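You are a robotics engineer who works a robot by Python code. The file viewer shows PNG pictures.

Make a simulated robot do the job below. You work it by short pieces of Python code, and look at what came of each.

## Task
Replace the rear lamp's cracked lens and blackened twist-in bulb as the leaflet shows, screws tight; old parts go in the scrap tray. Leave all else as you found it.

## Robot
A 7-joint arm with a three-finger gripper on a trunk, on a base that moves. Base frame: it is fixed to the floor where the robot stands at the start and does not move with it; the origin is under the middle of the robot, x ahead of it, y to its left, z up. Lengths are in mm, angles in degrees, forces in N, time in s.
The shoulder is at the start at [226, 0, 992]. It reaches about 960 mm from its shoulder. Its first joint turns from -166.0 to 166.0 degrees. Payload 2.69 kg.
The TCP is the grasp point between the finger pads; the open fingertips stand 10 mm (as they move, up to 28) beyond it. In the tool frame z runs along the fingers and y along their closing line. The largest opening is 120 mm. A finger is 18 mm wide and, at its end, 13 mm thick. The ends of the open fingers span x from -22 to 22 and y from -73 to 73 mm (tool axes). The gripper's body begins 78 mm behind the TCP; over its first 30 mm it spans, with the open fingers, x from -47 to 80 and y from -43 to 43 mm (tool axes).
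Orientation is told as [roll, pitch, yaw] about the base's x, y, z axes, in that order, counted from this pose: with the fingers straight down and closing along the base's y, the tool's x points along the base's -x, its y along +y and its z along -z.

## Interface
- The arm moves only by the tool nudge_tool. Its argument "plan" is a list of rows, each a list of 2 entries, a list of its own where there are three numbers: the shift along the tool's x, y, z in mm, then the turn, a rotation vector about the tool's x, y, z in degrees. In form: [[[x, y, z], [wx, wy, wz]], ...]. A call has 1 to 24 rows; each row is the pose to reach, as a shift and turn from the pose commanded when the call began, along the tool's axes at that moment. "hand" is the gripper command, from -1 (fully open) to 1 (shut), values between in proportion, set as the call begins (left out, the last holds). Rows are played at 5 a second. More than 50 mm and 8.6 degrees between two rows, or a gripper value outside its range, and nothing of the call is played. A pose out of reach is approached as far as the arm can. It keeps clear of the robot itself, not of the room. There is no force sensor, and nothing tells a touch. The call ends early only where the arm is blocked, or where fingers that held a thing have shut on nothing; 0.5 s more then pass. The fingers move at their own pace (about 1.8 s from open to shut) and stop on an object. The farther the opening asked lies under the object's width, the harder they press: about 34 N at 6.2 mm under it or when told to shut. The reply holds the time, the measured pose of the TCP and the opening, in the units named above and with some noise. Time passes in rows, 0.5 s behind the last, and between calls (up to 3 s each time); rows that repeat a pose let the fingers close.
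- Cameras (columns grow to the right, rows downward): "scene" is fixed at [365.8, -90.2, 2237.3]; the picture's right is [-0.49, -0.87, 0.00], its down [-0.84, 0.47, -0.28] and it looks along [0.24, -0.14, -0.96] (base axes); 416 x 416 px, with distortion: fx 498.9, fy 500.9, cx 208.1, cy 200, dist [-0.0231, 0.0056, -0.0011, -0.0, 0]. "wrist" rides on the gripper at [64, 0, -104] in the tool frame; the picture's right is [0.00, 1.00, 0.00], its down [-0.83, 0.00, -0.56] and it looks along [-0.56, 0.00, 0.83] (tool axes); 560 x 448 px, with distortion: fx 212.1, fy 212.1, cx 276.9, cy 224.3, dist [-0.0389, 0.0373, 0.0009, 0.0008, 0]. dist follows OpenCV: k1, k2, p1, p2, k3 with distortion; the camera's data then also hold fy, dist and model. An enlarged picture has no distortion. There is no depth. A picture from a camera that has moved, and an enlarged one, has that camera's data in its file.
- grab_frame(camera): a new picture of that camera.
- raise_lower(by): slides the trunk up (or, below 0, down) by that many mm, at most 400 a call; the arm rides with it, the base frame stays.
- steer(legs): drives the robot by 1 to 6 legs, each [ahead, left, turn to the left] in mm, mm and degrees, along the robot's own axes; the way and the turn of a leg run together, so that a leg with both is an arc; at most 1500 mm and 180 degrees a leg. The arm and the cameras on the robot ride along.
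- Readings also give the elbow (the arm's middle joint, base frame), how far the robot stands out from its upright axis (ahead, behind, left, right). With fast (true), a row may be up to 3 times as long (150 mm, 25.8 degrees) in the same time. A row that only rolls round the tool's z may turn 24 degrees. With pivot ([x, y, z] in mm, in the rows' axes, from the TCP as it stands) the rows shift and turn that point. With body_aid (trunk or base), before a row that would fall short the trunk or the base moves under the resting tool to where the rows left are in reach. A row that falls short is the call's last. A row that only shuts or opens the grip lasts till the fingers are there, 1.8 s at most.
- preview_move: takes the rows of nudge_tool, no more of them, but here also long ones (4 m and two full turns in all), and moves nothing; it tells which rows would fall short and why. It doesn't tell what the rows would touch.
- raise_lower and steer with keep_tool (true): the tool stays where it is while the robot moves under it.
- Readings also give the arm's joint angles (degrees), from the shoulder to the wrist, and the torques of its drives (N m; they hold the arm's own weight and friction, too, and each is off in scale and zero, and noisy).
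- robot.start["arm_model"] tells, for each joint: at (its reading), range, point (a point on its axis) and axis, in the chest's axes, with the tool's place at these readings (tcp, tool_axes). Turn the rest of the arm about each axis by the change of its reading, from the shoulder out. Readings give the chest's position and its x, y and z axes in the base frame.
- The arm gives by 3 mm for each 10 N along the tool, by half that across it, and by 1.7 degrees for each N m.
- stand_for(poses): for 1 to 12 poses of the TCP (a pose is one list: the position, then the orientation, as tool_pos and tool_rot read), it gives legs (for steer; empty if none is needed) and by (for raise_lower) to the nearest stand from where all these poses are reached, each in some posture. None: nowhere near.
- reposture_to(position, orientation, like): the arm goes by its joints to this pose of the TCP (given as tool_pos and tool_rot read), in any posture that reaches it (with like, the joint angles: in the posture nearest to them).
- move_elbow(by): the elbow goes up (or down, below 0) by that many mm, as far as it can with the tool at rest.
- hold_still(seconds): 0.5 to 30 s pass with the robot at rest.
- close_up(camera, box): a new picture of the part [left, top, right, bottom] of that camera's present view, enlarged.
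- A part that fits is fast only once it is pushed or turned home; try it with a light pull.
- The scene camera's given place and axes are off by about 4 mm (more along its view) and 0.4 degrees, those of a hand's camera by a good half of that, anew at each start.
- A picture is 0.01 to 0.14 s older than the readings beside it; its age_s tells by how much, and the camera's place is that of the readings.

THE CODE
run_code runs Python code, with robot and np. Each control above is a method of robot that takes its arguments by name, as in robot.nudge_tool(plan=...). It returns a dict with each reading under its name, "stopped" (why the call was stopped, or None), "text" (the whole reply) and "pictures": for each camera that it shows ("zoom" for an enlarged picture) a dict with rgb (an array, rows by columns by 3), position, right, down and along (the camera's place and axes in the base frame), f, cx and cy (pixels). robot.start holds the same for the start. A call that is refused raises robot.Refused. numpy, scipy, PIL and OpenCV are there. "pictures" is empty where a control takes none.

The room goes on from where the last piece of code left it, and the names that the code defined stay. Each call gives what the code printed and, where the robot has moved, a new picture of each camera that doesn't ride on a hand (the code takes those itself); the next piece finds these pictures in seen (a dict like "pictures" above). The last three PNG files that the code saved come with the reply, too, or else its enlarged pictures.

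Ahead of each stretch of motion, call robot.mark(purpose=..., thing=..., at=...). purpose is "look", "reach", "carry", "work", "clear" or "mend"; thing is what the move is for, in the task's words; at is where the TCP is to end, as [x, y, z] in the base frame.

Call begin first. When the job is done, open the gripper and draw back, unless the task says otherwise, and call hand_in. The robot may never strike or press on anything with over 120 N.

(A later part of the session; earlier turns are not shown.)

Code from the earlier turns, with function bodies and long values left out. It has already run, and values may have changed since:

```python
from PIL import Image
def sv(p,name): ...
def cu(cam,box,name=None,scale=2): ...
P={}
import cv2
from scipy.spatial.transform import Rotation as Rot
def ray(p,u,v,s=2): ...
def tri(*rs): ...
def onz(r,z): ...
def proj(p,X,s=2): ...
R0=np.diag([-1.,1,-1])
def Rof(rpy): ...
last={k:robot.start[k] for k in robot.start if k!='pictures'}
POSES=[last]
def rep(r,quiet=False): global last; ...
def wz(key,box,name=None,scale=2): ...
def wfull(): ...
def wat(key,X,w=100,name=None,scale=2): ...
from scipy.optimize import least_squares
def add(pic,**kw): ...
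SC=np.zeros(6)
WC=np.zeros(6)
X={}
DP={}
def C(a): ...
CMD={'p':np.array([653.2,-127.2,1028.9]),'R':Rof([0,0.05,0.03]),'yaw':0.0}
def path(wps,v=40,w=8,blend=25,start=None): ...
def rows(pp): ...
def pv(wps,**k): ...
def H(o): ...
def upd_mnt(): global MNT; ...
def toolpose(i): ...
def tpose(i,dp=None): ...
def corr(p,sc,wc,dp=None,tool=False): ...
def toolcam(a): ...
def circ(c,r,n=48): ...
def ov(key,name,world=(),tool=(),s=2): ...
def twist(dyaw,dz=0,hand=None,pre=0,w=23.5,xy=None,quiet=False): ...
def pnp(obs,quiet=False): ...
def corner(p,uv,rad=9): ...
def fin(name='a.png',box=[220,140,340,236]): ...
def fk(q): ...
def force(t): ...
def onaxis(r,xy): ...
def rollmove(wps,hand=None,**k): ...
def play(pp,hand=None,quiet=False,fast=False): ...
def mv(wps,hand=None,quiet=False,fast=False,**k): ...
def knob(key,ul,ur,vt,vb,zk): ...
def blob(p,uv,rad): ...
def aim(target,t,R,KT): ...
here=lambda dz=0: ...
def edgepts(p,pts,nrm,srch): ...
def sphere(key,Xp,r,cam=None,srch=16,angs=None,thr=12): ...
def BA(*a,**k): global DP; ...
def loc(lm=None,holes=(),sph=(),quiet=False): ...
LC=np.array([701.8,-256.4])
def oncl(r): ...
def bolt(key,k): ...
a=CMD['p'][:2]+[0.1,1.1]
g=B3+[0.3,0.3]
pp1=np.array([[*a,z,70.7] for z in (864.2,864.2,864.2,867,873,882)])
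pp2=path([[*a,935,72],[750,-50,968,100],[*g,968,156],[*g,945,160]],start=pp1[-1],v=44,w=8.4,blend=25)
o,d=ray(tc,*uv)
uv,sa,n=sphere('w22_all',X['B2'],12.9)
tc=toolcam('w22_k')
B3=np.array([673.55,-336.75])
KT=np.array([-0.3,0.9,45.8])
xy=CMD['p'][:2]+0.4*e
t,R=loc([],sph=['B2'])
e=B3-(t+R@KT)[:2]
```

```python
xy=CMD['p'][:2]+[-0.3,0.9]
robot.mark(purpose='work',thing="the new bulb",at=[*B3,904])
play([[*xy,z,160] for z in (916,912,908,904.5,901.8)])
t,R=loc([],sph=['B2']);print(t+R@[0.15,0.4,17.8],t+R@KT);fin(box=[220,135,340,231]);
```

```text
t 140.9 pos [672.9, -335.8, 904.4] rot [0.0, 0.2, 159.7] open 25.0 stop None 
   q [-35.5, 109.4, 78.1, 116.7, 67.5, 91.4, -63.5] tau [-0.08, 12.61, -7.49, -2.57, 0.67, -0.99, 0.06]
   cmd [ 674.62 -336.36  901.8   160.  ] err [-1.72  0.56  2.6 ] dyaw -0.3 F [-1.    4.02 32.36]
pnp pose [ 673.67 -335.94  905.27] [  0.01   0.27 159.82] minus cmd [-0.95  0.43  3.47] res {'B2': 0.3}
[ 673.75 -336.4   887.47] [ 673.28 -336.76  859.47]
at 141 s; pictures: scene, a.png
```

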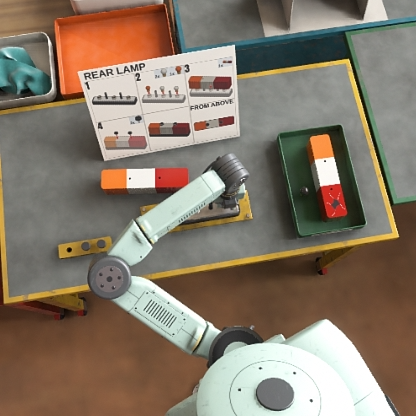

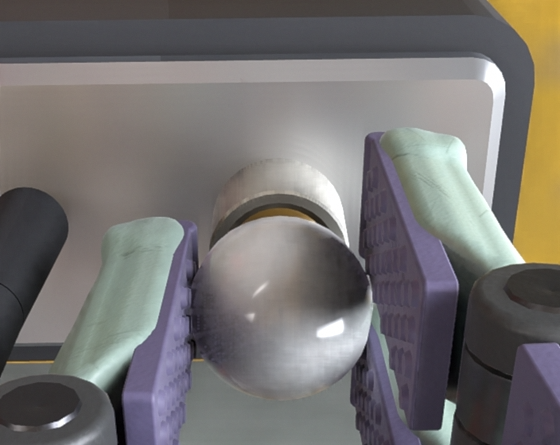

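```python
xy=B3+[0.4,0.1]
play([[*xy,901.8,y] for y in (154,142,127,112,97,84,74,68)])
t,R=loc([],sph=['B2']);print(t+R@[0.15,0.4,17.8]);fin(box=[220,135,340,231]);
```

```text
t 142.8 pos [673.8, -335.5, 903.9] rot [-0.3, 0.2, 68.5] open 25.0 stop None 
   q [-33.6, 101.1, 73.6, 117.0, 72.7, 99.0, 25.0] tau [-0.15, 13.4, -8.15, -1.3, 0.06, -0.13, 0.26]
   cmd [ 673.95 -336.65  901.8    68.  ] err [-0.15  1.15  2.1 ] dyaw 0.5 F [-3.3   5.4  34.88]
pnp pose [ 674.11 -336.04  903.52] [-0.29  0.2  68.56] minus cmd [0.16 0.61 1.72] res {'B2': 0.5}
[ 673.74 -336.12  885.72]
at 143 s; pictures: scene, a.png
```

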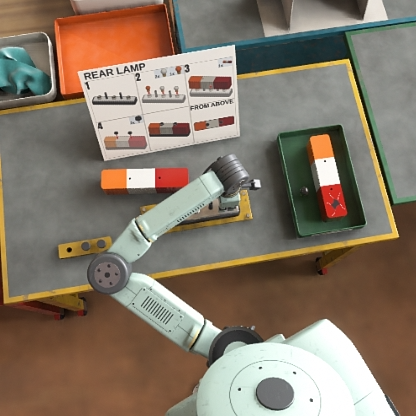

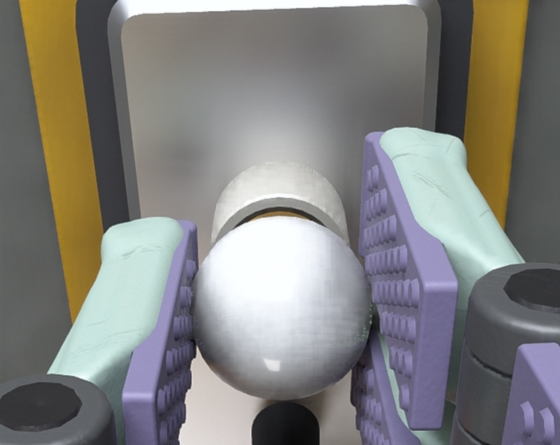

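```python
play([[*xy,902,y] for y in (64,60)])
t,R=loc([],sph=['B2']);print(t+R@[0.15,0.4,17.8]);fin('b.png',box=[220,135,340,231])
play([[*xy,905,60],[*xy,907.5,60]])
t,R=loc([],sph=['B2']);print(t+R@[0.15,0.4,17.8]);fin(box=[220,135,340,231]);
```

```text
t 143.5 pos [674.0, -335.7, 903.4] rot [0.0, 0.3, 60.3] open 24.4 stop None 
   q [-33.6, 101.5, 73.9, 116.7, 72.2, 98.7, 33.5] tau [0.45, 13.45, -7.82, -1.19, -0.06, -0.09, 0.3]
   cmd [ 673.95 -336.65  902.     60.  ] err [0.05 0.95 1.4 ] dyaw 0.3 F [-3.74  4.67 34.16]
pnp pose [ 674.09 -336.58  903.32] [-0.03  0.32 60.34] minus cmd [0.14 0.07 1.32] res {'B2': 0.4}
[ 673.63 -336.6   885.53]
t 144.1 pos [674.0, -335.7, 903.4] rot [0.1, 0.2, 60.0] open 24.4 stop None 
   q [-33.6, 101.5, 73.8, 116.7, 72.1, 98.8, 33.6] tau [0.15, 17.3, -13.45, -3.05, -0.05, 0.08, 0.33]
   cmd [ 673.95 -336.65  907.5    60.  ] err [ 0.05  0.95 -4.1 ] dyaw 0.0 F [-3.48  5.59 51.16]
pnp pose [ 674.1  -336.58  903.34] [ 0.08  0.26 60.09] minus cmd [ 0.15  0.07 -4.16] res {'B2': 0.4}
[ 673.62 -336.57  885.54]
at 144 s; pictures: scene, b.png, a.png
```

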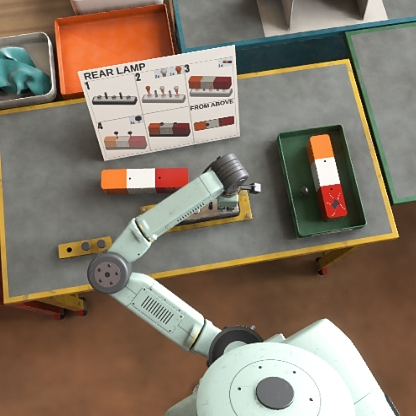

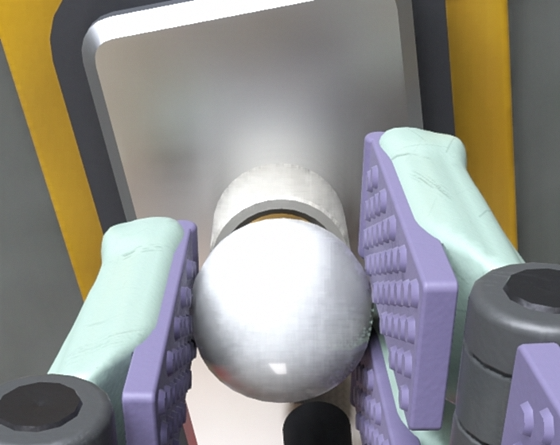

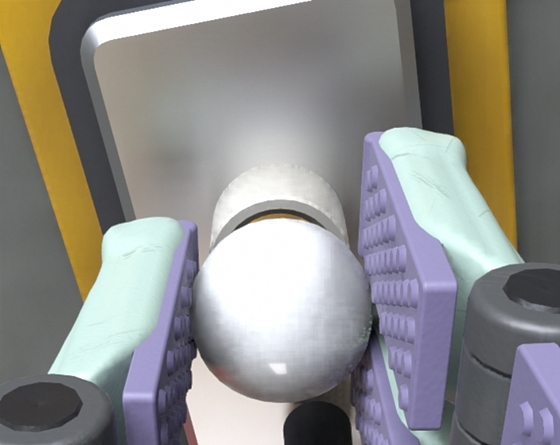

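```python
NL=(X['newH1']+X['newH2'])/2;d=X['newH1']-X['newH2'];NY=np.degrees(np.arctan2(d[1],d[0]));print(NL,NY,np.linalg.norm(d))
robot.mark(purpose='clear',thing="the new bulb",at=[*B3,945])
play([here()],hand=H(45),quiet=True)
wz('w23_k',[220,135,340,231],'b.png',1);t,R=loc([],sph=['B2']);uv,sa,n=sphere('w23_k',[*B3,886],12.9);print('new bulb centre',onaxis(ray(C('w23_k'),*uv),B3),n)
pv([[*B3,965,60],[*NL[:2],950,NY],[*NL[:2],871,NY],[*NL[:2],970,NY],[*LC,975,70.6]])
robot.mark(purpose='reach',thing="the new lens",at=[*NL[:2],871])
pp=path([[*CMD['p'][:2],962,60],[*NL[:2],952,NY],[*NL[:2],908,NY]],v=36,blend=20)
play(np.vstack([pp,[[*NL[:2],z,NY] for z in (895,881,871)]]),hand=H(80))
NLM=['newOWtopN','newOWtopF','newRWtopN','newRWtopF']
t,R=loc(NLM,holes=['newH2']);print(R.T@(NL-t));wz('w24_all',[0,0,560,448],'a.png',1);
```

```text
[ 851.43 -170.49  876.13] 62.65171942192482 85.96333781896168
pnp pose [ 674.11 -337.02  907.52] [ 0.1   0.25 60.08] minus cmd [ 0.16 -0.37  0.02] res {'B2': 0.4}
new bulb centre [ 673.54 -336.75  886.09] 50
every row is in reach
t 148.3 pos [850.7, -171.5, 870.4] rot [0.2, -0.1, 62.6] open 80.3 stop None 
   q [-44.1, 101.0, 84.4, 90.5, 78.9, 95.6, 69.8] tau [-0.11, 18.55, -10.15, -1.24, 0.01, -0.01, 0.13]
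   cmd [ 851.43 -170.49  871.     62.65] err [-0.73 -1.01 -0.6 ] dyaw -0.05 F [-3.7   2.74 38.46]
pnp pose [ 851.2  -170.2   869.71] [ 0.17 -0.08 62.7 ] minus cmd [-0.24  0.29 -1.29] res {'newOWtopN': 1.4, 'newOWtopF': 1.5, 'newRWtopN': 1.2, 'newRWtopF': 2.0}
[ 0.14 -0.32 -6.42]
at 148 s; pictures: scene, b.png, a.png
```

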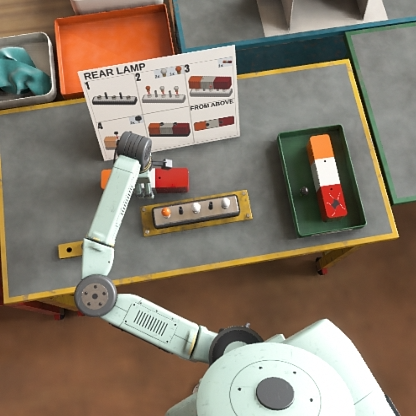

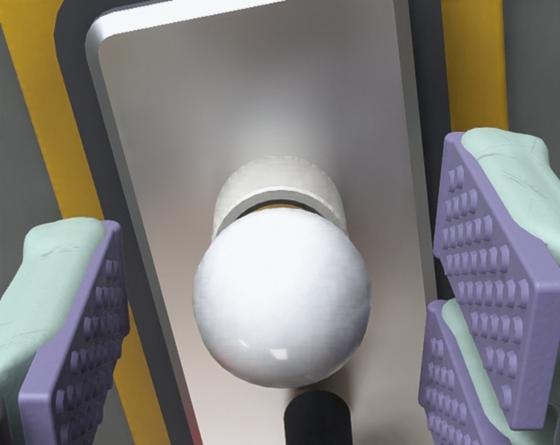

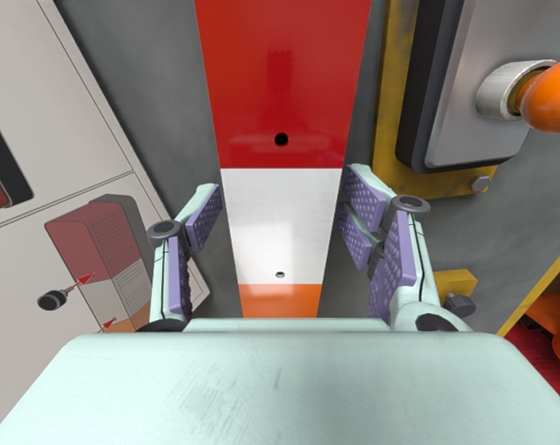

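```python
S1=X['post1'][:2].copy();S2=X['post2'][:2].copy();LC=(S1+S2)/2;d=S1-S2;LA=np.degrees(np.arctan2(d[1],d[0]));print(S1,S2,LC,LA)
robot.mark(purpose='carry',thing="the new lens, onto the lamp",at=[*LC,900])
pp1=np.array([here(z) for z in (0,4,13)])
pp2=path([[*NL[:2],978,NY],[*LC,978,LA],[*LC,935,LA]],start=pp1[-1],v=34,blend=20)
play(np.vstack([pp1,pp2,[[*LC,z,LA] for z in (925,918,914)]]),hand=H(51))
wz('w25_all',[0,0,560,448],'a.png');P['s_n1']=cu('scene',[145,155,255,265],'b.png')
```

```text
[ 716.11 -215.97] [ 687.69 -296.96] [ 701.9  -256.47] 70.66314594740587
t 152.8 pos [702.8, -256.8, 913.6] rot [0.1, -0.2, 70.4] open 57.9 stop None 
   q [-47.2, 108.7, 76.4, 116.5, 67.3, 93.4, 37.3] tau [-0.24, 13.85, -10.0, -2.8, -0.08, -0.03, 0.13]
   cmd [ 701.9  -256.47  914.     70.66] err [ 0.9  -0.33 -0.4 ] dyaw -0.26 F [-5.36  5.14 40.51]
at 153 s; pictures: scene, a.png, b.png
```

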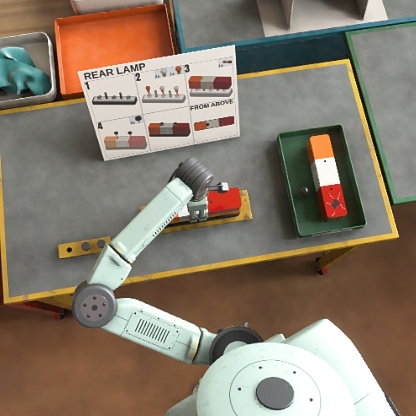

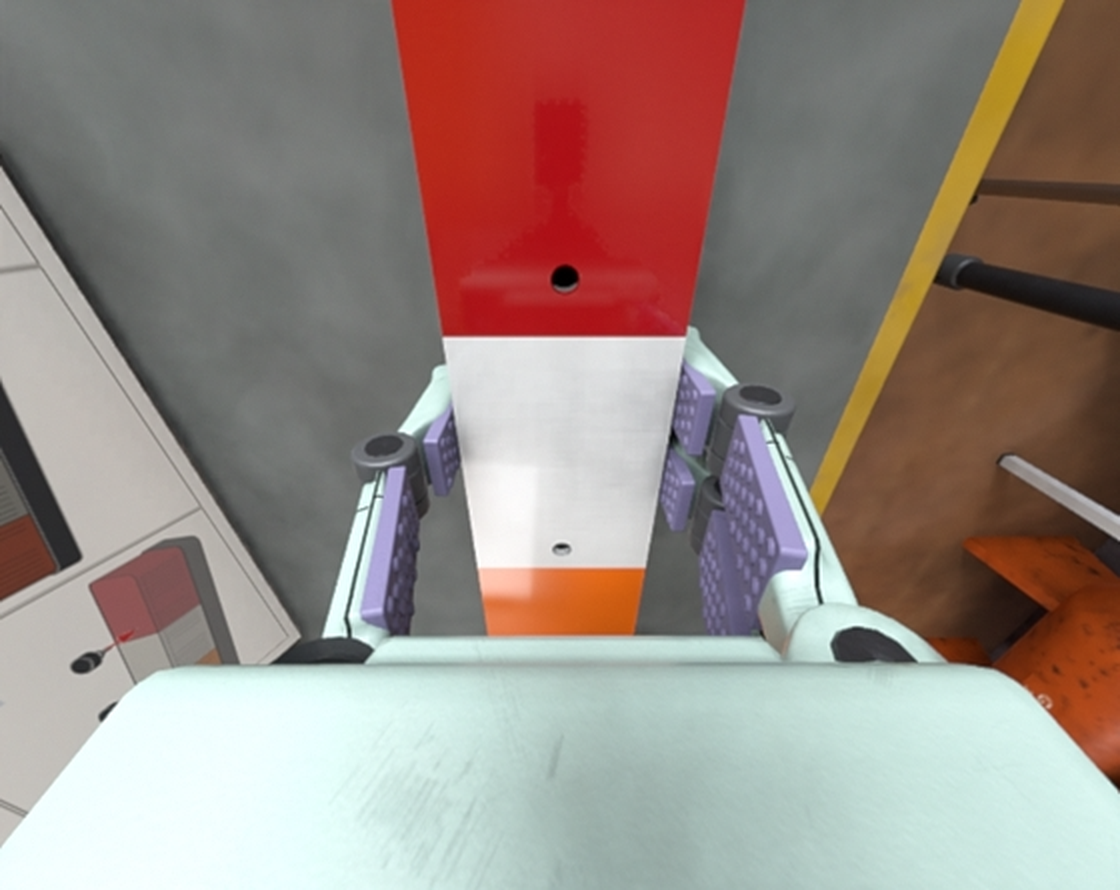

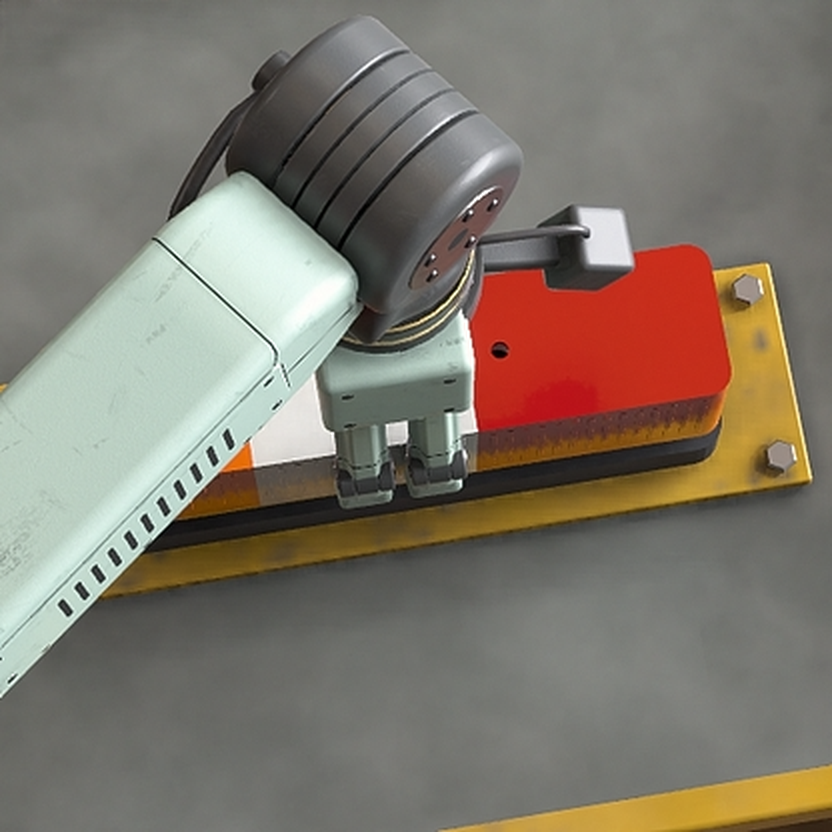

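```python
i=len(POSES)-1;t,R=tpose(i);print(t,fk(last['joint angles'])[0]+[205.6,-150,992]);zt=t[2]+6.4
P['s_n2']=cu('scene',[172,170,242,240],'b.png');c=C('s_n2')
q=blob(P['s_n2'],proj(c,[*S2,zt]),12);print('hole2',q,onz(ray(c,*q),zt)[:2]-S2)
for k in ('OWtopN','RWtopN'):
    q=corner(P['s_n2'],proj(c,[*X[k][:2],zt]),6)
    if q is not None: print(k,q,onz(ray(c,*q),zt)[:2]-X[k][:2])
LU=np.array([np.cos(np.radians(LA)),np.sin(np.radians(LA))]);LW=np.array([LU[1],-LU[0]])
def edges(key,zt):
    c=C(key);out={}
    for nm,us,ws,n in (('near+',np.arange(35,55,2.),[-29]*10,-LW),('near-',np.arange(-110,-90,2.),[-29]*10,-LW),('far-',np.arange(-116,-106,1.),[29]*10,LW),('end',[-127.5]*10,np.linspace(-15,15,10),-LU)):
        W=[np.r_[LC+u*LU+w*LW,zt] for u,w in zip(us,ws)];pts=np.array([proj(c,x) for x in W]);nr=np.array([proj(c,x+[*n,0]) for x in W])-pts;nr/=np.linalg.norm(nr,axis=1)[:,None]
        q,g=edgepts(P[key],pts,nr,10);v=[(onz(ray(c,*x),zt)[:2]-LC)@n for x in q[g>10]];out[nm]=round(float(np.median(v)),2) if v else None
    return out
print('now',edges('s_n2',zt),'\nold',edges('s_l4',906.5))
for k,x in (('h2',43),('h1',-43)):
    key='w25_'+k;wat(key,t+R@[x,0,-6.4],110,'a.png' if x>0 else None,1)
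tc=toolcam('w25_h2');q=blob(P['w25_h2'],proj(tc,[43,0,-6.4]),60);print('hole2 in tool',onz(ray(tc,*q),-6.4))
```

```text
[ 702.21 -257.04  912.92] [ 701.32 -255.78  913.77]
hole2 [464.42 372.5 ] [ 0.01 -0.7 ]
OWtopN [ 76.51 556.35] [ 0.69 -0.45]
RWtopN [429.52 500.75] [ 0.17 -0.48]
now {'near+': 28.41, 'near-': 29.24, 'far-': 28.94, 'end': 125.74} 
old {'near+': 29.0, 'near-': 29.17, 'far-': 29.0, 'end': 124.8}
hole2 in tool [43.72  0.13 -6.4 ]
at 153 s; pictures: b.png, a.png
```

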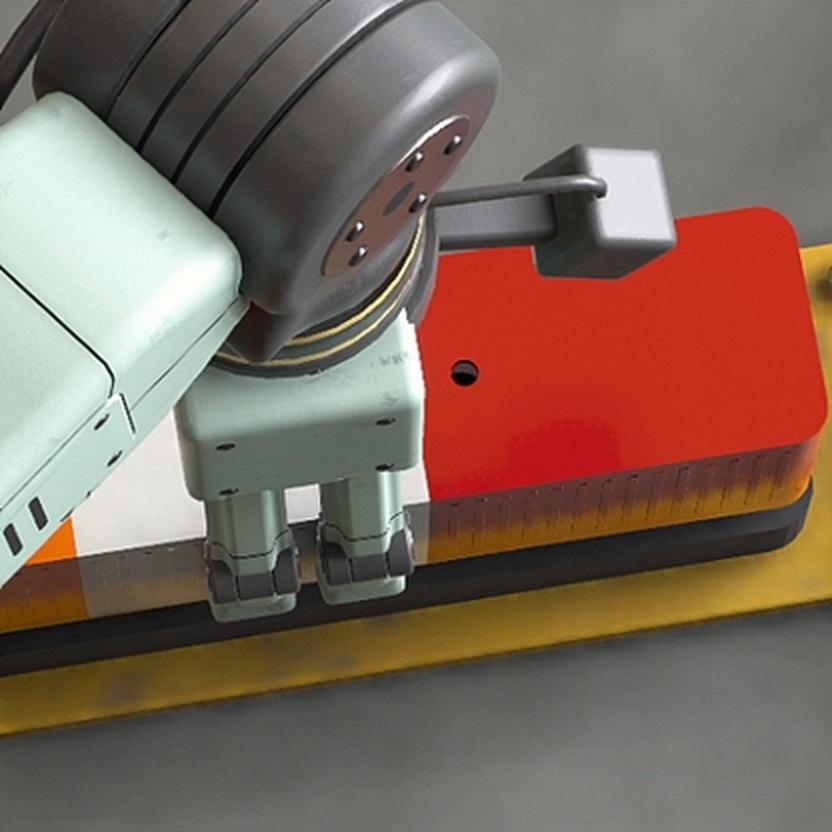

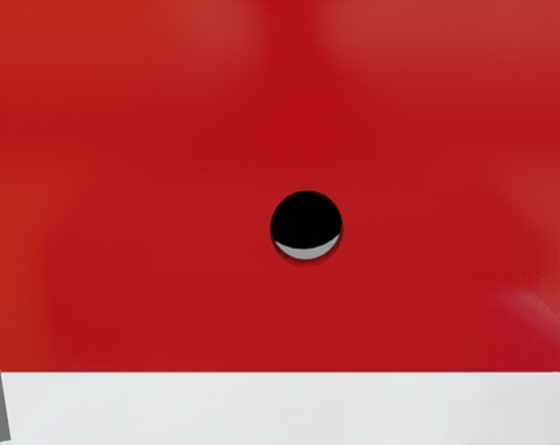

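```python
xy=CMD['p'][:2]+0.6*LU-0.3*LW
play([[*xy,z,LA+0.25] for z in (911,907.5,904,900.5,898)])
i=len(POSES)-1;wz('w26_h2',[227,95,337,183],'a.png',1);t,R=tpose(i);print(t);zt=t[2]+6.4
P['s_n3']=cu('scene',[172,170,242,240],'b.png');c=C('s_n3')
print('now',edges('s_n3',906.5));q=blob(P['s_n3'],proj(c,[*S2,906.5]),12);print('hole2',q,onz(ray(c,*q),906.5)[:2]-S2)
```

```text
t 153.9 pos [701.8, -255.1, 899.1] rot [0.1, -0.1, 70.9] open 57.9 stop None 
   q [-47.3, 107.8, 77.9, 117.5, 68.7, 92.3, 36.6] tau [0.69, 14.33, -8.02, -2.31, -0.01, 0.24, -0.08]
   cmd [ 701.82 -255.8   898.     70.91] err [-0.02  0.7   1.1 ] dyaw -0.01 F [-4.91  4.99 36.83]
[ 701.51 -255.96  899.47]
now {'near+': 29.36, 'near-': 29.0, 'far-': 29.25, 'end': 129.28}
hole2 [459.75 389.69] [0.03 0.32]
at 154 s; pictures: scene, a.png, b.png
```

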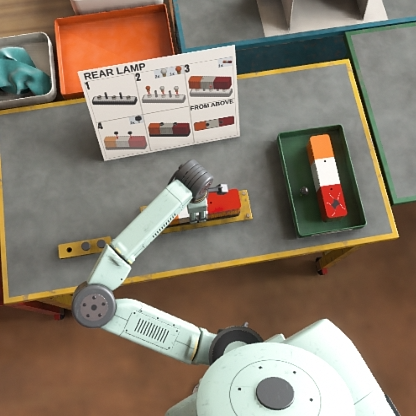

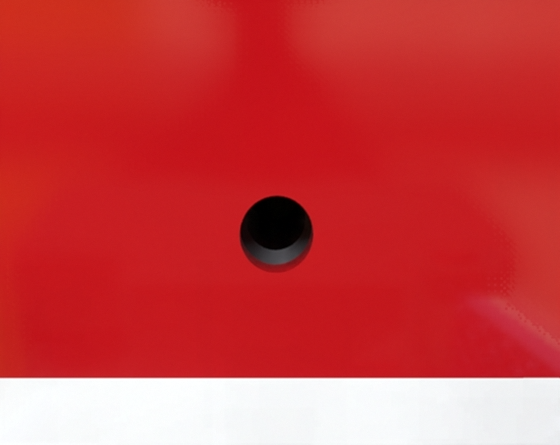

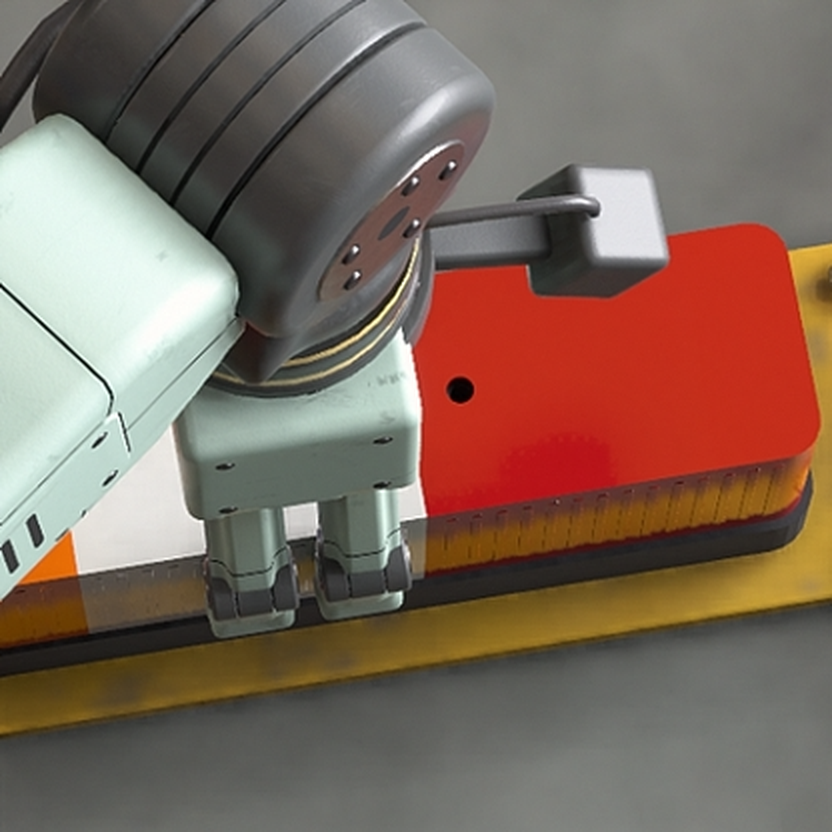

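```python
robot.mark(purpose='clear',thing="the new lens",at=[*LC,950])
play([here()],hand=H(70),quiet=True)
RH2=X['rackH2'][:2].copy();RH1=X['rackH1'][:2].copy()
robot.mark(purpose='reach',thing="the first screw",at=[*RH2,863])
g=RH2+[-0.3,-0.3]
pp=path([[*CMD['p'][:2],958,CMD['yaw']],[738,-70,955,175],[*g,920,240],[*g,888,250.7]],v=36,w=13,blend=15)
pp=np.vstack([pp,[[*g,z,250.7] for z in (877,868,863.2)]]);print(len(pp))
play(pp,fast=True)
t,R=loc([],holes=[]) or tpose(len(POSES)-1)
wz('w27_k',[220,140,340,236],'a.png');wz('w27_a',[190,40,370,184],'c.png',1);P['s_n4']=cu('scene',[150,160,250,260],'b.png')
c=C('s_n4')
for nm,s in (('h1',S1),('h2',S2)):
    q=blob(P['s_n4'],proj(c,[*s,906.5]),9);q0=blob(P['s_l4'],proj(c,[*s,906.5]),9);print(nm,q,q0,onz(ray(c,*q),906.5)[:2]-s)
print(edges('s_n4',906.5))
```

```text
20
t 159.2 pos [746.9, 24.4, 864.2] rot [0.2, 0.1, -109.3] open 69.7 stop None 
   q [-76.8, 105.8, 85.7, 106.9, 73.8, 89.4, -101.3] tau [-0.1, 15.8, -9.79, -1.84, 0.09, -0.11, 0.07]
   cmd [747.33  24.23 863.2  250.7 ] err [-0.43  0.17  1.  ] dyaw 0.0 F [-6.43  1.5  38.91]
no landmarks
h1 [250.77 396.8 ] [252.14 396.11] [0.17 0.61]
h2 [504.95 355.77] [505.9  355.22] [0.07 0.4 ]
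{'near+': 29.17, 'near-': 29.0, 'far-': 29.18, 'end': None}
at 159 s; pictures: scene, a.png, c.png, b.png
```

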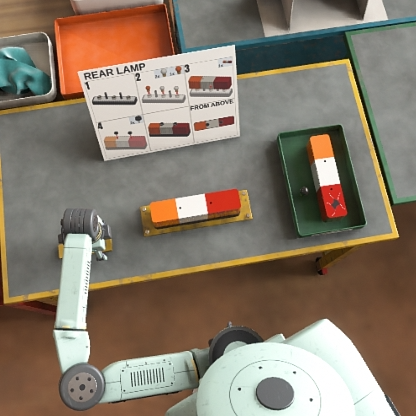

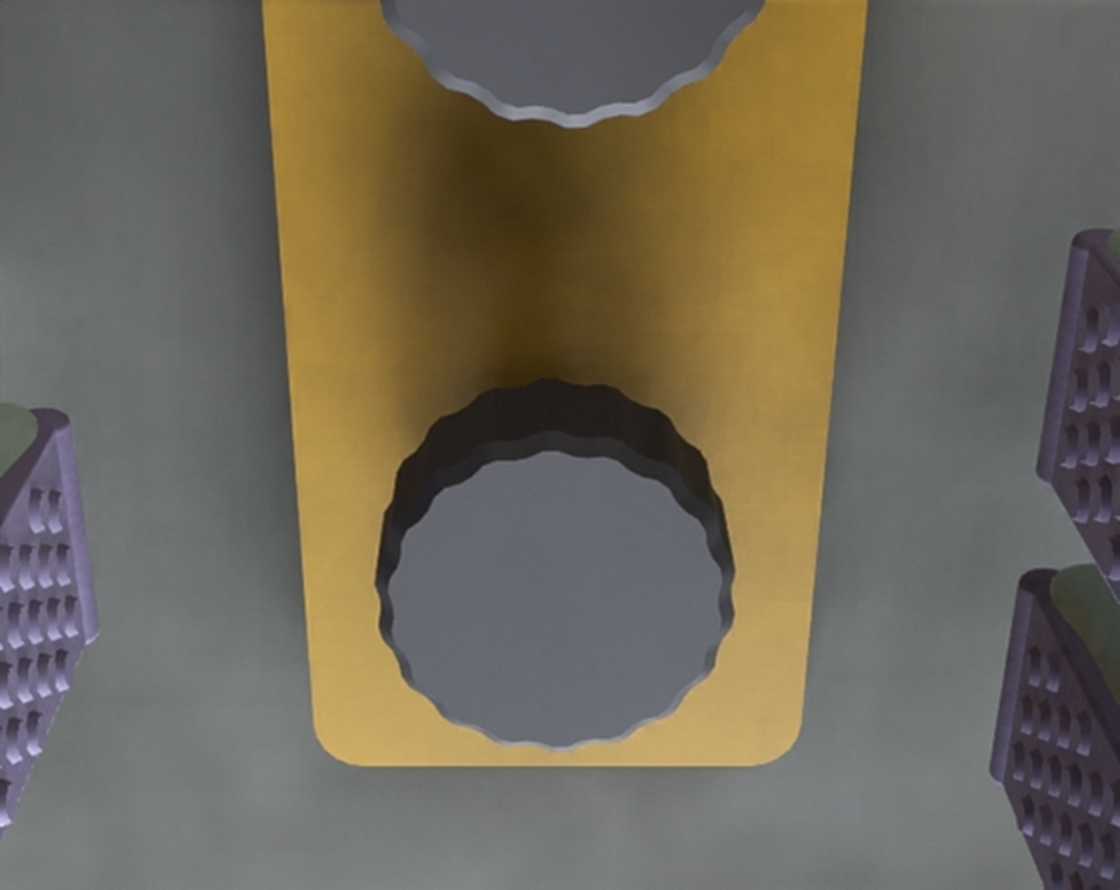

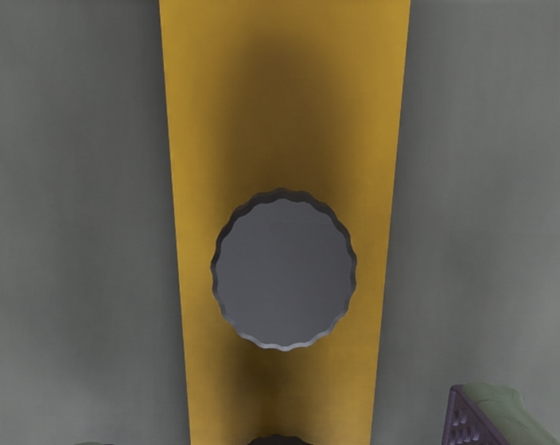

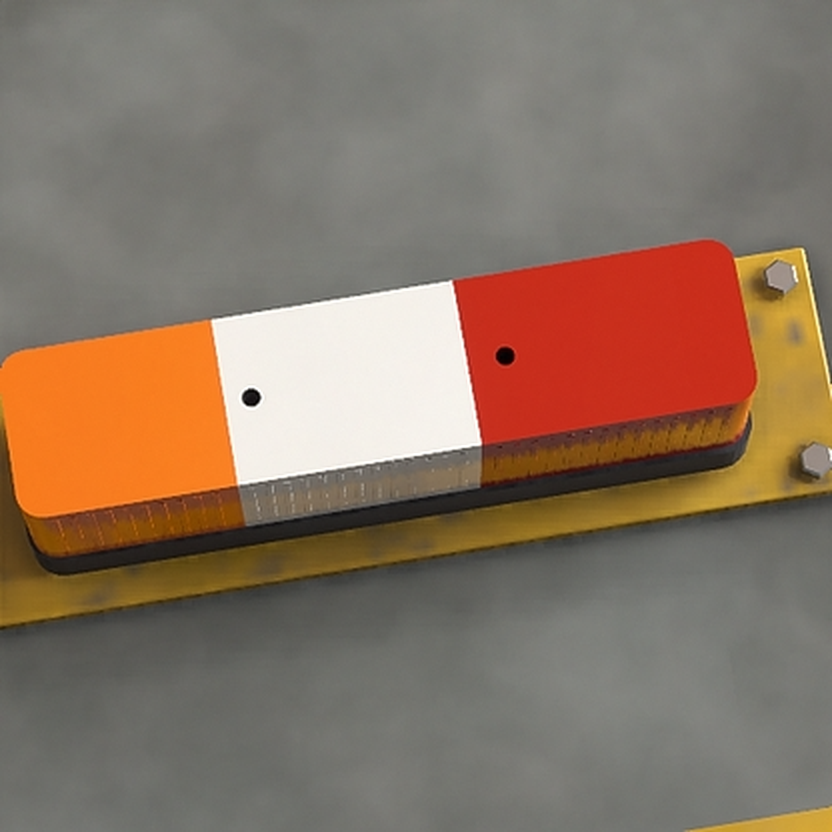

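```python
print(knob('w27_k',389,720,451,746,14.3))
LM=['OWtopN','OWtopF','RWtopN','RWtopF']
for k in LM: X[k]=X[k]+[0.03,0.45,0]
X['H1']=np.array([*(S1+[0.1,0.55]),906.5]);X['H2']=np.array([*(S2+[0.03,0.45]),906.5])
robot.mark(purpose='carry',thing="the first screw, into the new lens",at=[*S1,942])
pp1=np.array([here(z) for z in (0,3,8,16)])
g=S1+[-0.2,0.3]
pp2=path([[*CMD['p'][:2],930,251],[738,-70,985,264],[*g,992,279],[*g,979,280]],start=pp1[-1],v=40,blend=22)
play(np.vstack([pp1,pp2]),hand=H(15))
t,R=loc(holes=['H1']);wz('w28_k',[220,140,340,236],'a.png');print(R.T@(X['H1']-t))
```

```text
(array([-0.55, -0.12, 14.3 ]), np.float64(23.165315406243106), np.float64(22.9449574970431))
t 163.3 pos [715.3, -215.8, 979.3] rot [-0.1, 0.0, -80.2] open 24.1 stop None 
   q [-53.4, 117.0, 73.1, 109.7, 58.8, 95.4, -161.7] tau [-0.32, 13.36, -8.86, -3.82, -0.1, 0.1, 0.08]
   cmd [ 715.91 -215.67  979.    280.  ] err [-0.61 -0.13  0.3 ] dyaw -0.2 F [-6.58  3.68 37.42]
pnp pose [ 716.43 -216.71  979.76] [ -0.03   0.11 -80.19] minus cmd [ 0.52 -1.04  0.76] res {'RWtopF': 2.3, 'H1': 1.9}
[ 1.17  0.05 73.26]
at 163 s; pictures: scene, a.png
```

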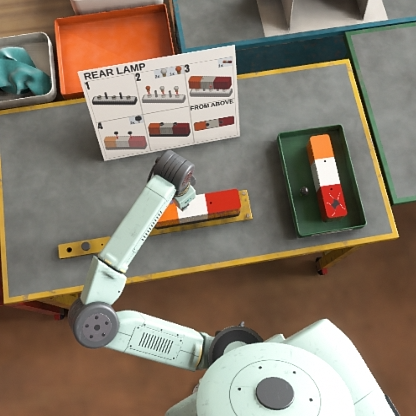

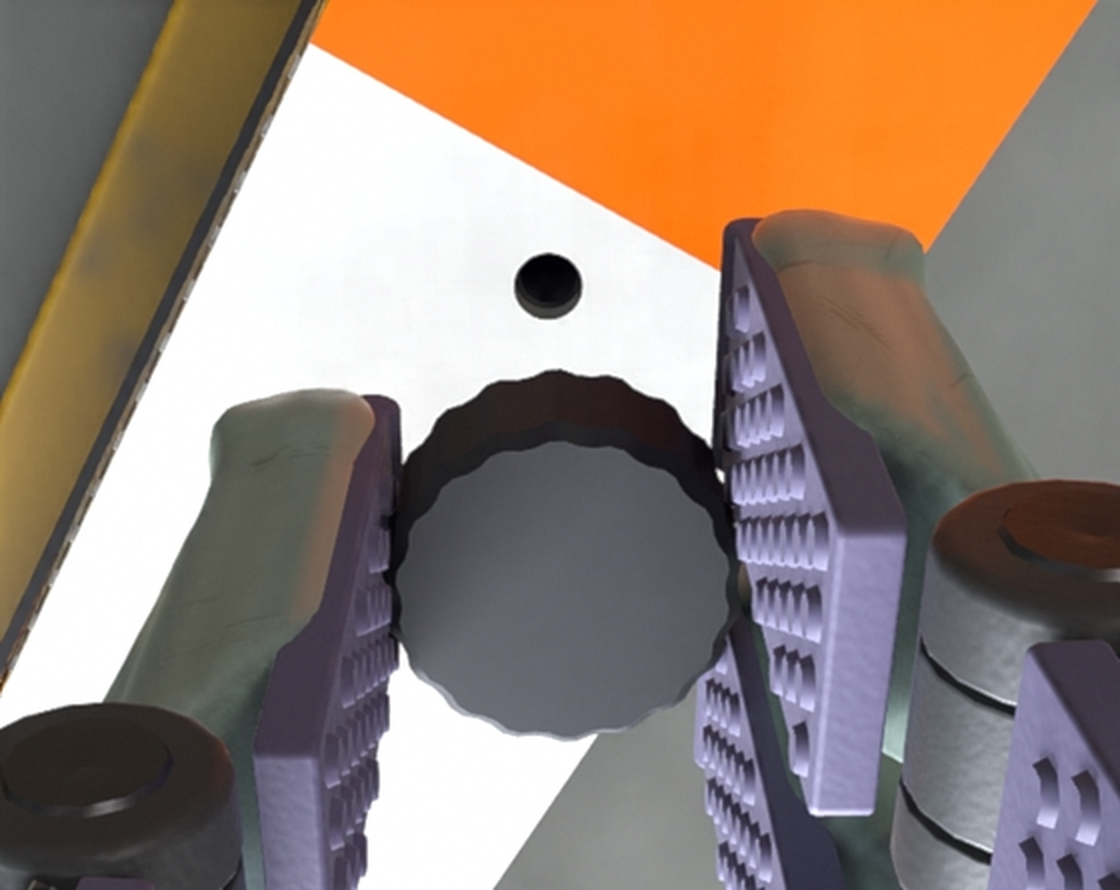

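```python
print(knob('w28_k',398,731,440,736,14.3))
GM=np.array([[168,330],[195,245],[212,218],[240,178],[296,175],[296,159],[324,159],[336,188],[358,195],[402,300],[402,330],[318,330],[316,270],[300,268],[296,222],[262,222],[258,250],[246,255],[224,330]],np.float32)
def loc2(center,quiet=False):
    i=len(POSES)-1;key='e%d'%i;wz(key,[170,95,390,271]);DP.pop(i,None)
    lines=[]
    for a,b,ts in (('OWtopN','OWtopF',np.linspace(.05,.95,30)),('RWtopN','RWtopF',np.linspace(.05,.95,30)),('OWtopF','RWtopF',np.linspace(-.7,2,70))):
        d=X[b]-X[a];n=np.array([-d[1],d[0],0]);n/=np.linalg.norm(n)
        lines+=[(X[a]+s*d,n,a+b) for s in ts]
    f0=wfull();f0['pose']=i;P['f%d'%i]=f0;dp=np.zeros(6)
    for srch in (14,5):
        c=corr(P[key],SC,WC,dp);cf=corr(f0,SC,WC,dp)
        L=[l for l in lines if cv2.pointPolygonTest(GM,tuple(map(float,proj(cf,l[0],1))),True)<-1]
        pts=np.array([proj(c,l[0]) for l in L]);tg=np.array([proj(c,l[0]+np.cross(l[1],[0,0,1])) for l in L])-pts;nr=np.c_[-tg[:,1],tg[:,0]];nr/=np.linalg.norm(nr,axis=1)[:,None]
        q,g=edgepts(P[key],pts,nr,srch);U=[(l,x) for l,x,gg in zip(L,q,g) if gg>15]
        def f(d):
            c=corr(P[key],SC,WC,d);return np.r_[[(onz(ray(c,*x),l[0][2])-l[0])@l[1]/0.25 for l,x in U],d/[.6,.6,.4,.04,.04,.04]]
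        s=least_squares(f,dp,loss='cauchy',f_scale=1.5);dp=s.x
    DP[i]=dp;t,R=tpose(i,dp)
    if not quiet: print('edge pose',t,Rot.from_matrix(R@R0).as_euler('xyz',degrees=True),'minus cmd',t-CMD['p'],{k:(sum(1 for (l,x),r in zip(U,s.fun) if l[2]==k and abs(r)<1)) for k in sorted({l[2] for l in lines})},'rms',round(float(np.median(abs(s.fun[:-6]))*.25),3))
    return t,R
t,R=loc2(S1);print('hole by ray',onz(ray(C('w28_k'),548.5,286),906.5))
KT=np.array([0.25,0.7,40]);G1=S1+[0.05,0.3]
e=G1-(t+R@KT)[:2];print(e);xy=CMD['p'][:2]+0.8*e
mv([[*xy,952,280]],v=14)
t,R=loc2(S1);e=G1-(t+R@KT)[:2];print(e);fin();
```

```text
(array([ 0.27,  0.57, 14.3 ]), np.float64(23.08727327877384), np.float64(23.00563262082073))
edge pose [ 716.35 -216.78  979.7 ] [ -0.03   0.12 -80.25] minus cmd [ 0.44 -1.1   0.7 ] {'OWtopFRWtopF': 36, 'OWtopNOWtopF': 21, 'RWtopNRWtopF': 4} rms 0.015
hole by ray [ 716.   -215.41  906.5 ]
[-0.8   0.66]
t 164.4 pos [716.0, -215.0, 950.6] rot [-0.1, 0.1, -80.2] open 24.1 stop None 
   q [-53.9, 115.5, 75.5, 112.5, 60.9, 92.7, -162.5] tau [-0.69, 13.06, -9.57, -3.26, 0.01, -0.07, 0.14]
   cmd [ 715.27 -215.14  952.    280.  ] err [ 0.73  0.14 -1.4 ] dyaw -0.2 F [-7.04  4.43 38.74]
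edge pose [ 714.9  -215.31  951.55] [ -0.07   0.2  -80.3 ] minus cmd [-0.36 -0.17 -0.45] {'OWtopFRWtopF': 32, 'OWtopNOWtopF': 14, 'RWtopNRWtopF': 9} rms 0.041
[ 0.68 -0.85]
at 164 s; pictures: scene, a.png
```

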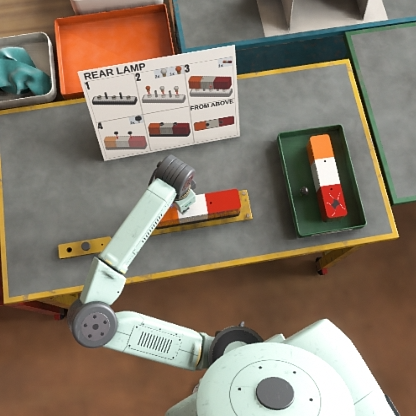

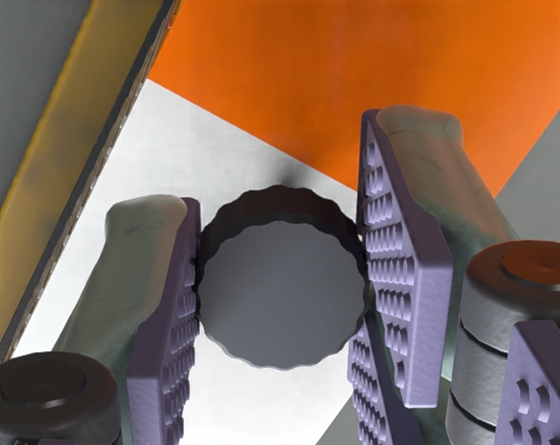

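```python
xy=CMD['p'][:2]+1.05*e
play([[*xy,z,280] for z in (950,947.5)])
t,R=loc2(S1);e=G1-(t+R@KT)[:2];print(e)
if np.linalg.norm(e)<0.7:
    xy=CMD['p'][:2]+0.8*e
    play([[*xy,z,280] for z in (945,942.5,940)])
    t,R=loc2(S1);e=G1-(t+R@KT)[:2];print(e)
fin();
```

```text
t 165.2 pos [715.6, -217.2, 948.7] rot [-0.1, 0.1, -80.2] open 24.1 stop None 
   q [-53.7, 115.3, 75.9, 112.8, 61.3, 92.3, -162.7] tau [-0.65, 13.18, -9.21, -3.4, 0.05, -0.11, 0.06]
   cmd [ 715.98 -216.04  947.5   280.  ] err [-0.38 -1.16  1.2 ] dyaw -0.2 F [-6.36  4.57 38.2 ]
edge pose [ 715.26 -216.67  947.82] [ -0.03   0.16 -80.33] minus cmd [-0.72 -0.63  0.32] {'OWtopFRWtopF': 32, 'OWtopNOWtopF': 14, 'RWtopNRWtopF': 10} rms 0.007
[0.29 0.53]
t 166.0 pos [715.6, -215.7, 940.9] rot [0.0, 0.1, -80.2] open 24.1 stop None 
   q [-53.9, 114.9, 76.4, 113.5, 62.0, 91.5, -162.8] tau [-0.94, 12.88, -8.03, -3.54, 0.37, 0.24, 0.15]
   cmd [ 716.21 -215.62  940.    280.  ] err [-0.61 -0.08  0.9 ] dyaw -0.2 F [-5.2   5.82 35.74]
edge pose [ 715.76 -216.18  941.93] [  0.05   0.09 -80.28] minus cmd [-0.45 -0.57  1.93] {'OWtopFRWtopF': 29, 'OWtopNOWtopF': 12, 'RWtopNRWtopF': 11} rms 0.007
[-0.27  0.07]
at 166 s; pictures: scene, a.png
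```

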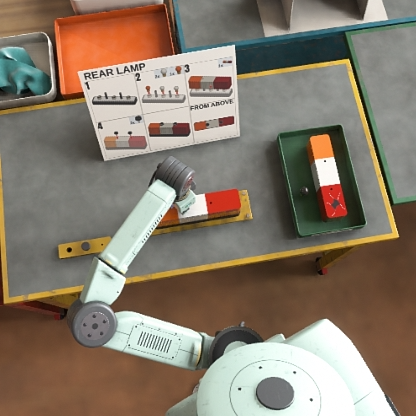

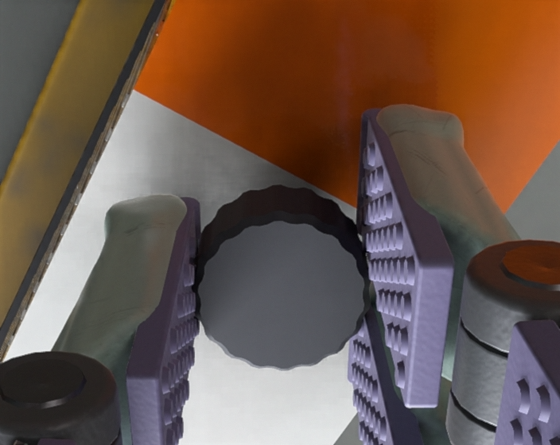

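```python
robot.mark(purpose='work',thing="the first screw",at=[*S1,938])
A1=S1+[0.3,0.0]
twist(-337,-1.0,xy=A1)
t,R=loc2(S1);fin();
```

```text
t 169.6 pos [715.9, -215.7, 941.3] rot [-0.1, 0.1, -57.3] open 24.1 stop None 
   q [-49.3, 101.0, 68.5, 113.3, 70.7, 104.6, 168.5] tau [-1.49, 13.6, -7.44, -1.75, 0.55, 0.75, 0.17]
   cmd [ 716.41 -215.97  939.    -57.  ] err [-0.51  0.27  2.3 ] dyaw -0.3 F [-4.24  6.46 33.77]
edge pose [ 716.2 -216.4  940.8] [ -0.11   0.1  -57.26] minus cmd [-0.21 -0.42  1.8 ] {'OWtopFRWtopF': 21, 'OWtopNOWtopF': 11, 'RWtopNRWtopF': 10} rms 0.05
at 170 s; pictures: scene, a.png
```

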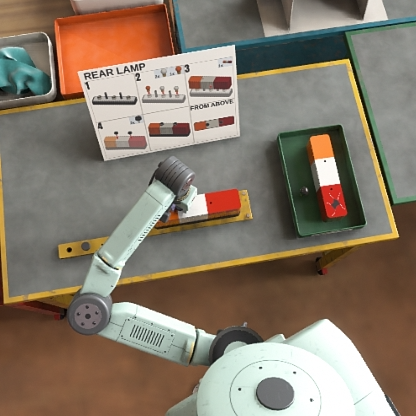

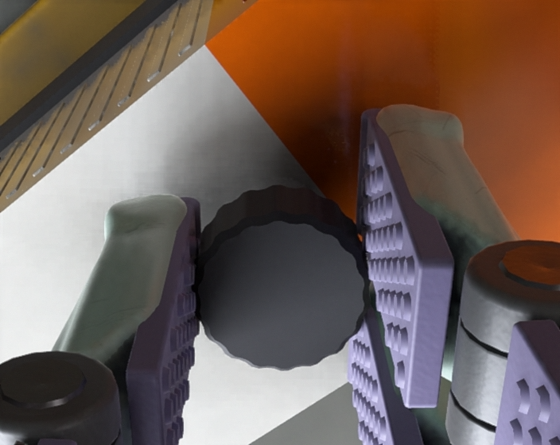

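```python
zg=940.9
for n in range(3):
    twist(281-CMD['yaw'],zg-CMD['p'][2],hand=H(37),pre=1,quiet=True)
    twist(-338,-1.6,hand=H(15),pre=1)
    t,R=loc2(S1);zg-=0.94
    if last['joint torques'][6]>0.35: break
fin();
```

```text
t 178.5 pos [715.1, -214.5, 940.3] rot [-0.2, 0.1, -57.3] open 24.0 stop None 
   q [-49.4, 101.0, 68.7, 113.6, 70.8, 104.5, 168.6] tau [0.7, 14.77, -10.21, -2.51, 0.79, -0.62, 0.11]
   cmd [ 716.41 -215.97  939.3   -57.  ] err [-1.31  1.47  1.  ] dyaw -0.3 F [-1.58  0.87 39.78]
edge pose [ 715.71 -215.59  939.38] [ -0.16   0.11 -57.36] minus cmd [-0.7   0.38  0.08] {'OWtopFRWtopF': 21, 'OWtopNOWtopF': 10, 'RWtopNRWtopF': 9} rms 0.04
t 187.0 pos [716.1, -214.7, 939.1] rot [-0.2, -0.1, -57.1] open 23.9 stop None 
   q [-49.6, 101.5, 68.9, 113.5, 70.4, 104.0, 168.5] tau [-0.23, 13.95, -8.85, -1.54, 0.17, -0.08, 0.14]
   cmd [ 716.41 -215.97  938.36  -57.  ] err [-0.31  1.27  0.74] dyaw -0.1 F [-4.91  3.24 36.6 ]
edge pose [ 715.82 -215.89  939.08] [ -0.09  -0.07 -57.1 ] minus cmd [-0.59  0.09  0.72] {'OWtopFRWtopF': 21, 'OWtopNOWtopF': 10, 'RWtopNRWtopF': 10} rms 0.058
t 195.8 pos [715.2, -215.2, 939.1] rot [-0.1, 0.0, -57.1] open 23.8 stop None 
   q [-49.8, 102.0, 69.3, 113.6, 70.2, 103.5, 168.6] tau [0.37, 14.03, -8.82, -1.81, -0.1, 0.14, 0.05]
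   cmd [ 716.41 -215.97  937.42  -57.  ] err [-1.21  0.77  1.68] dyaw -0.1 F [-5.15  2.56 36.77]
edge pose [ 715.74 -215.76  938.09] [ -0.07   0.12 -57.08] minus cmd [-0.67  0.21  0.67] {'OWtopFRWtopF': 21, 'OWtopNOWtopF': 10, 'RWtopNRWtopF': 10} rms 0.007
at 196 s; pictures: scene, a.png
```

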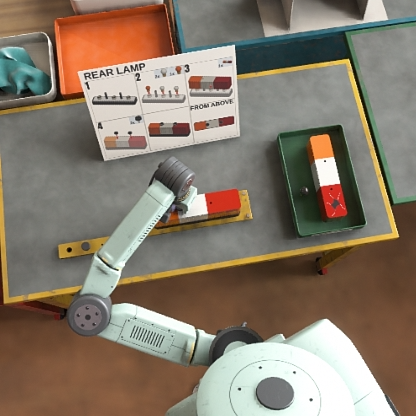

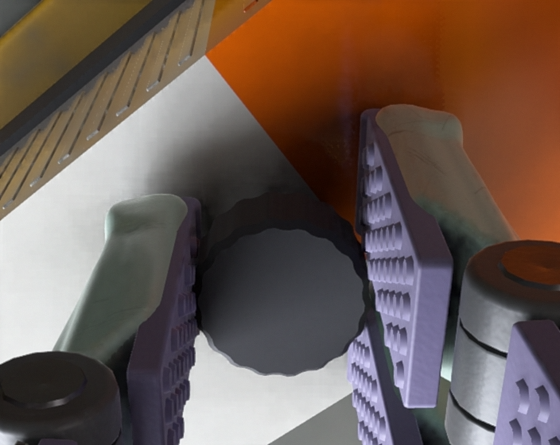

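```python
def flute(key,zk=14):
    p=P[key];tc=toolcam(key);im=cv2.GaussianBlur(p['rgb'].astype(np.float32).mean(2),(0,0),0.7);best=None
    th=np.radians(np.r_[np.arange(-50,50,1.5),np.arange(135,225,1.5)])
    def pr(x,y):
        q=np.stack([x,y,np.full_like(x,zk)],-1)-tc['position'];d=q@tc['along'];return tc['f']*(q@tc['right'])/d+tc['cx'],tc['f']*(q@tc['down'])/d+tc['cy']
    return None
twist(183-CMD['yaw'],938.0-CMD['p'][2],hand=H(37),pre=1,quiet=True)
twist(-95,-0.5,hand=H(15),pre=1);ims=[fin()['rgb']]
for n in range(5):
    if last['joint torques'][6]>0.3: break
    twist(-20,0,w=15);ims.append(fin()['rgb'])
t,R=loc2(S1)
Image.fromarray(np.hstack([m[160:400,170:400] for m in ims])).save('b.png')
```

```text
t 201.5 pos [716.5, -215.6, 938.7] rot [0.0, 0.0, 87.8] open 24.0 stop None 
   q [-50.5, 103.7, 70.6, 113.7, 69.3, 101.5, 24.5] tau [-0.64, 14.41, -9.39, -1.68, -0.32, 0.6, 0.24]
   cmd [ 716.41 -215.97  937.5    88.  ] err [0.09 0.37 1.2 ] dyaw -0.2 F [-7.6   5.13 39.12]
t 202.5 pos [716.5, -215.7, 938.6] rot [0.0, 0.0, 68.2] open 24.0 stop None 
   q [-50.5, 104.1, 70.8, 113.6, 69.0, 101.2, 44.1] tau [-0.37, 14.35, -9.82, -1.97, 0.13, -0.18, 0.34]
   cmd [ 716.41 -215.97  937.5    68.  ] err [0.09 0.27 1.1 ] dyaw 0.2 F [-5.49  3.65 39.25]
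edge pose [ 716.49 -215.66  937.99] [ 0.02  0.07 68.22] minus cmd [0.08 0.32 0.49] {'OWtopFRWtopF': 19, 'OWtopNOWtopF': 0, 'RWtopNRWtopF': 0} rms 0.049
at 202 s; pictures: scene, a.png, b.png
```

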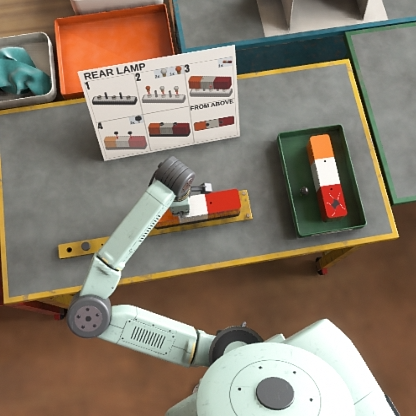

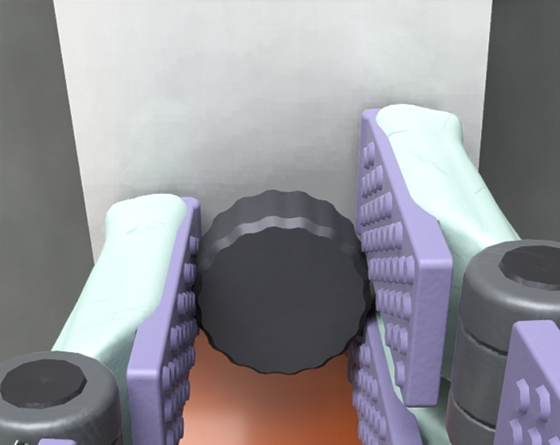

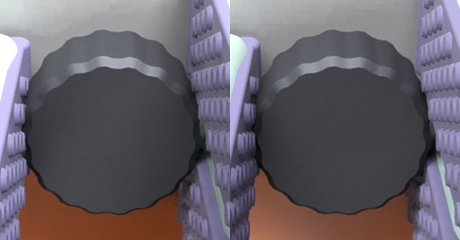

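```python
twist(-10,0,w=10);ims.append(fin()['rgb'])
def strip(ims,name='b.png'):
    m=np.hstack([m[170:390,175:395] for m in ims]);m=(255*(m/255.)**0.6).astype(np.uint8);Image.fromarray(m).resize((m.shape[1]*2,m.shape[0]*2),Image.LANCZOS).save(name)
strip(ims)
```

```text
t 203.4 pos [716.5, -215.7, 938.6] rot [0.0, 0.0, 58.4] open 24.0 stop None 
   q [-51.4, 106.5, 72.2, 113.6, 67.5, 98.9, 54.9] tau [0.42, 14.13, -9.58, -2.7, 0.09, 0.01, 0.44]
   cmd [ 716.41 -215.97  937.5    58.  ] err [0.09 0.27 1.1 ] dyaw 0.4 F [-4.83  2.73 38.58]
at 203 s; pictures: scene, a.png, b.png
```

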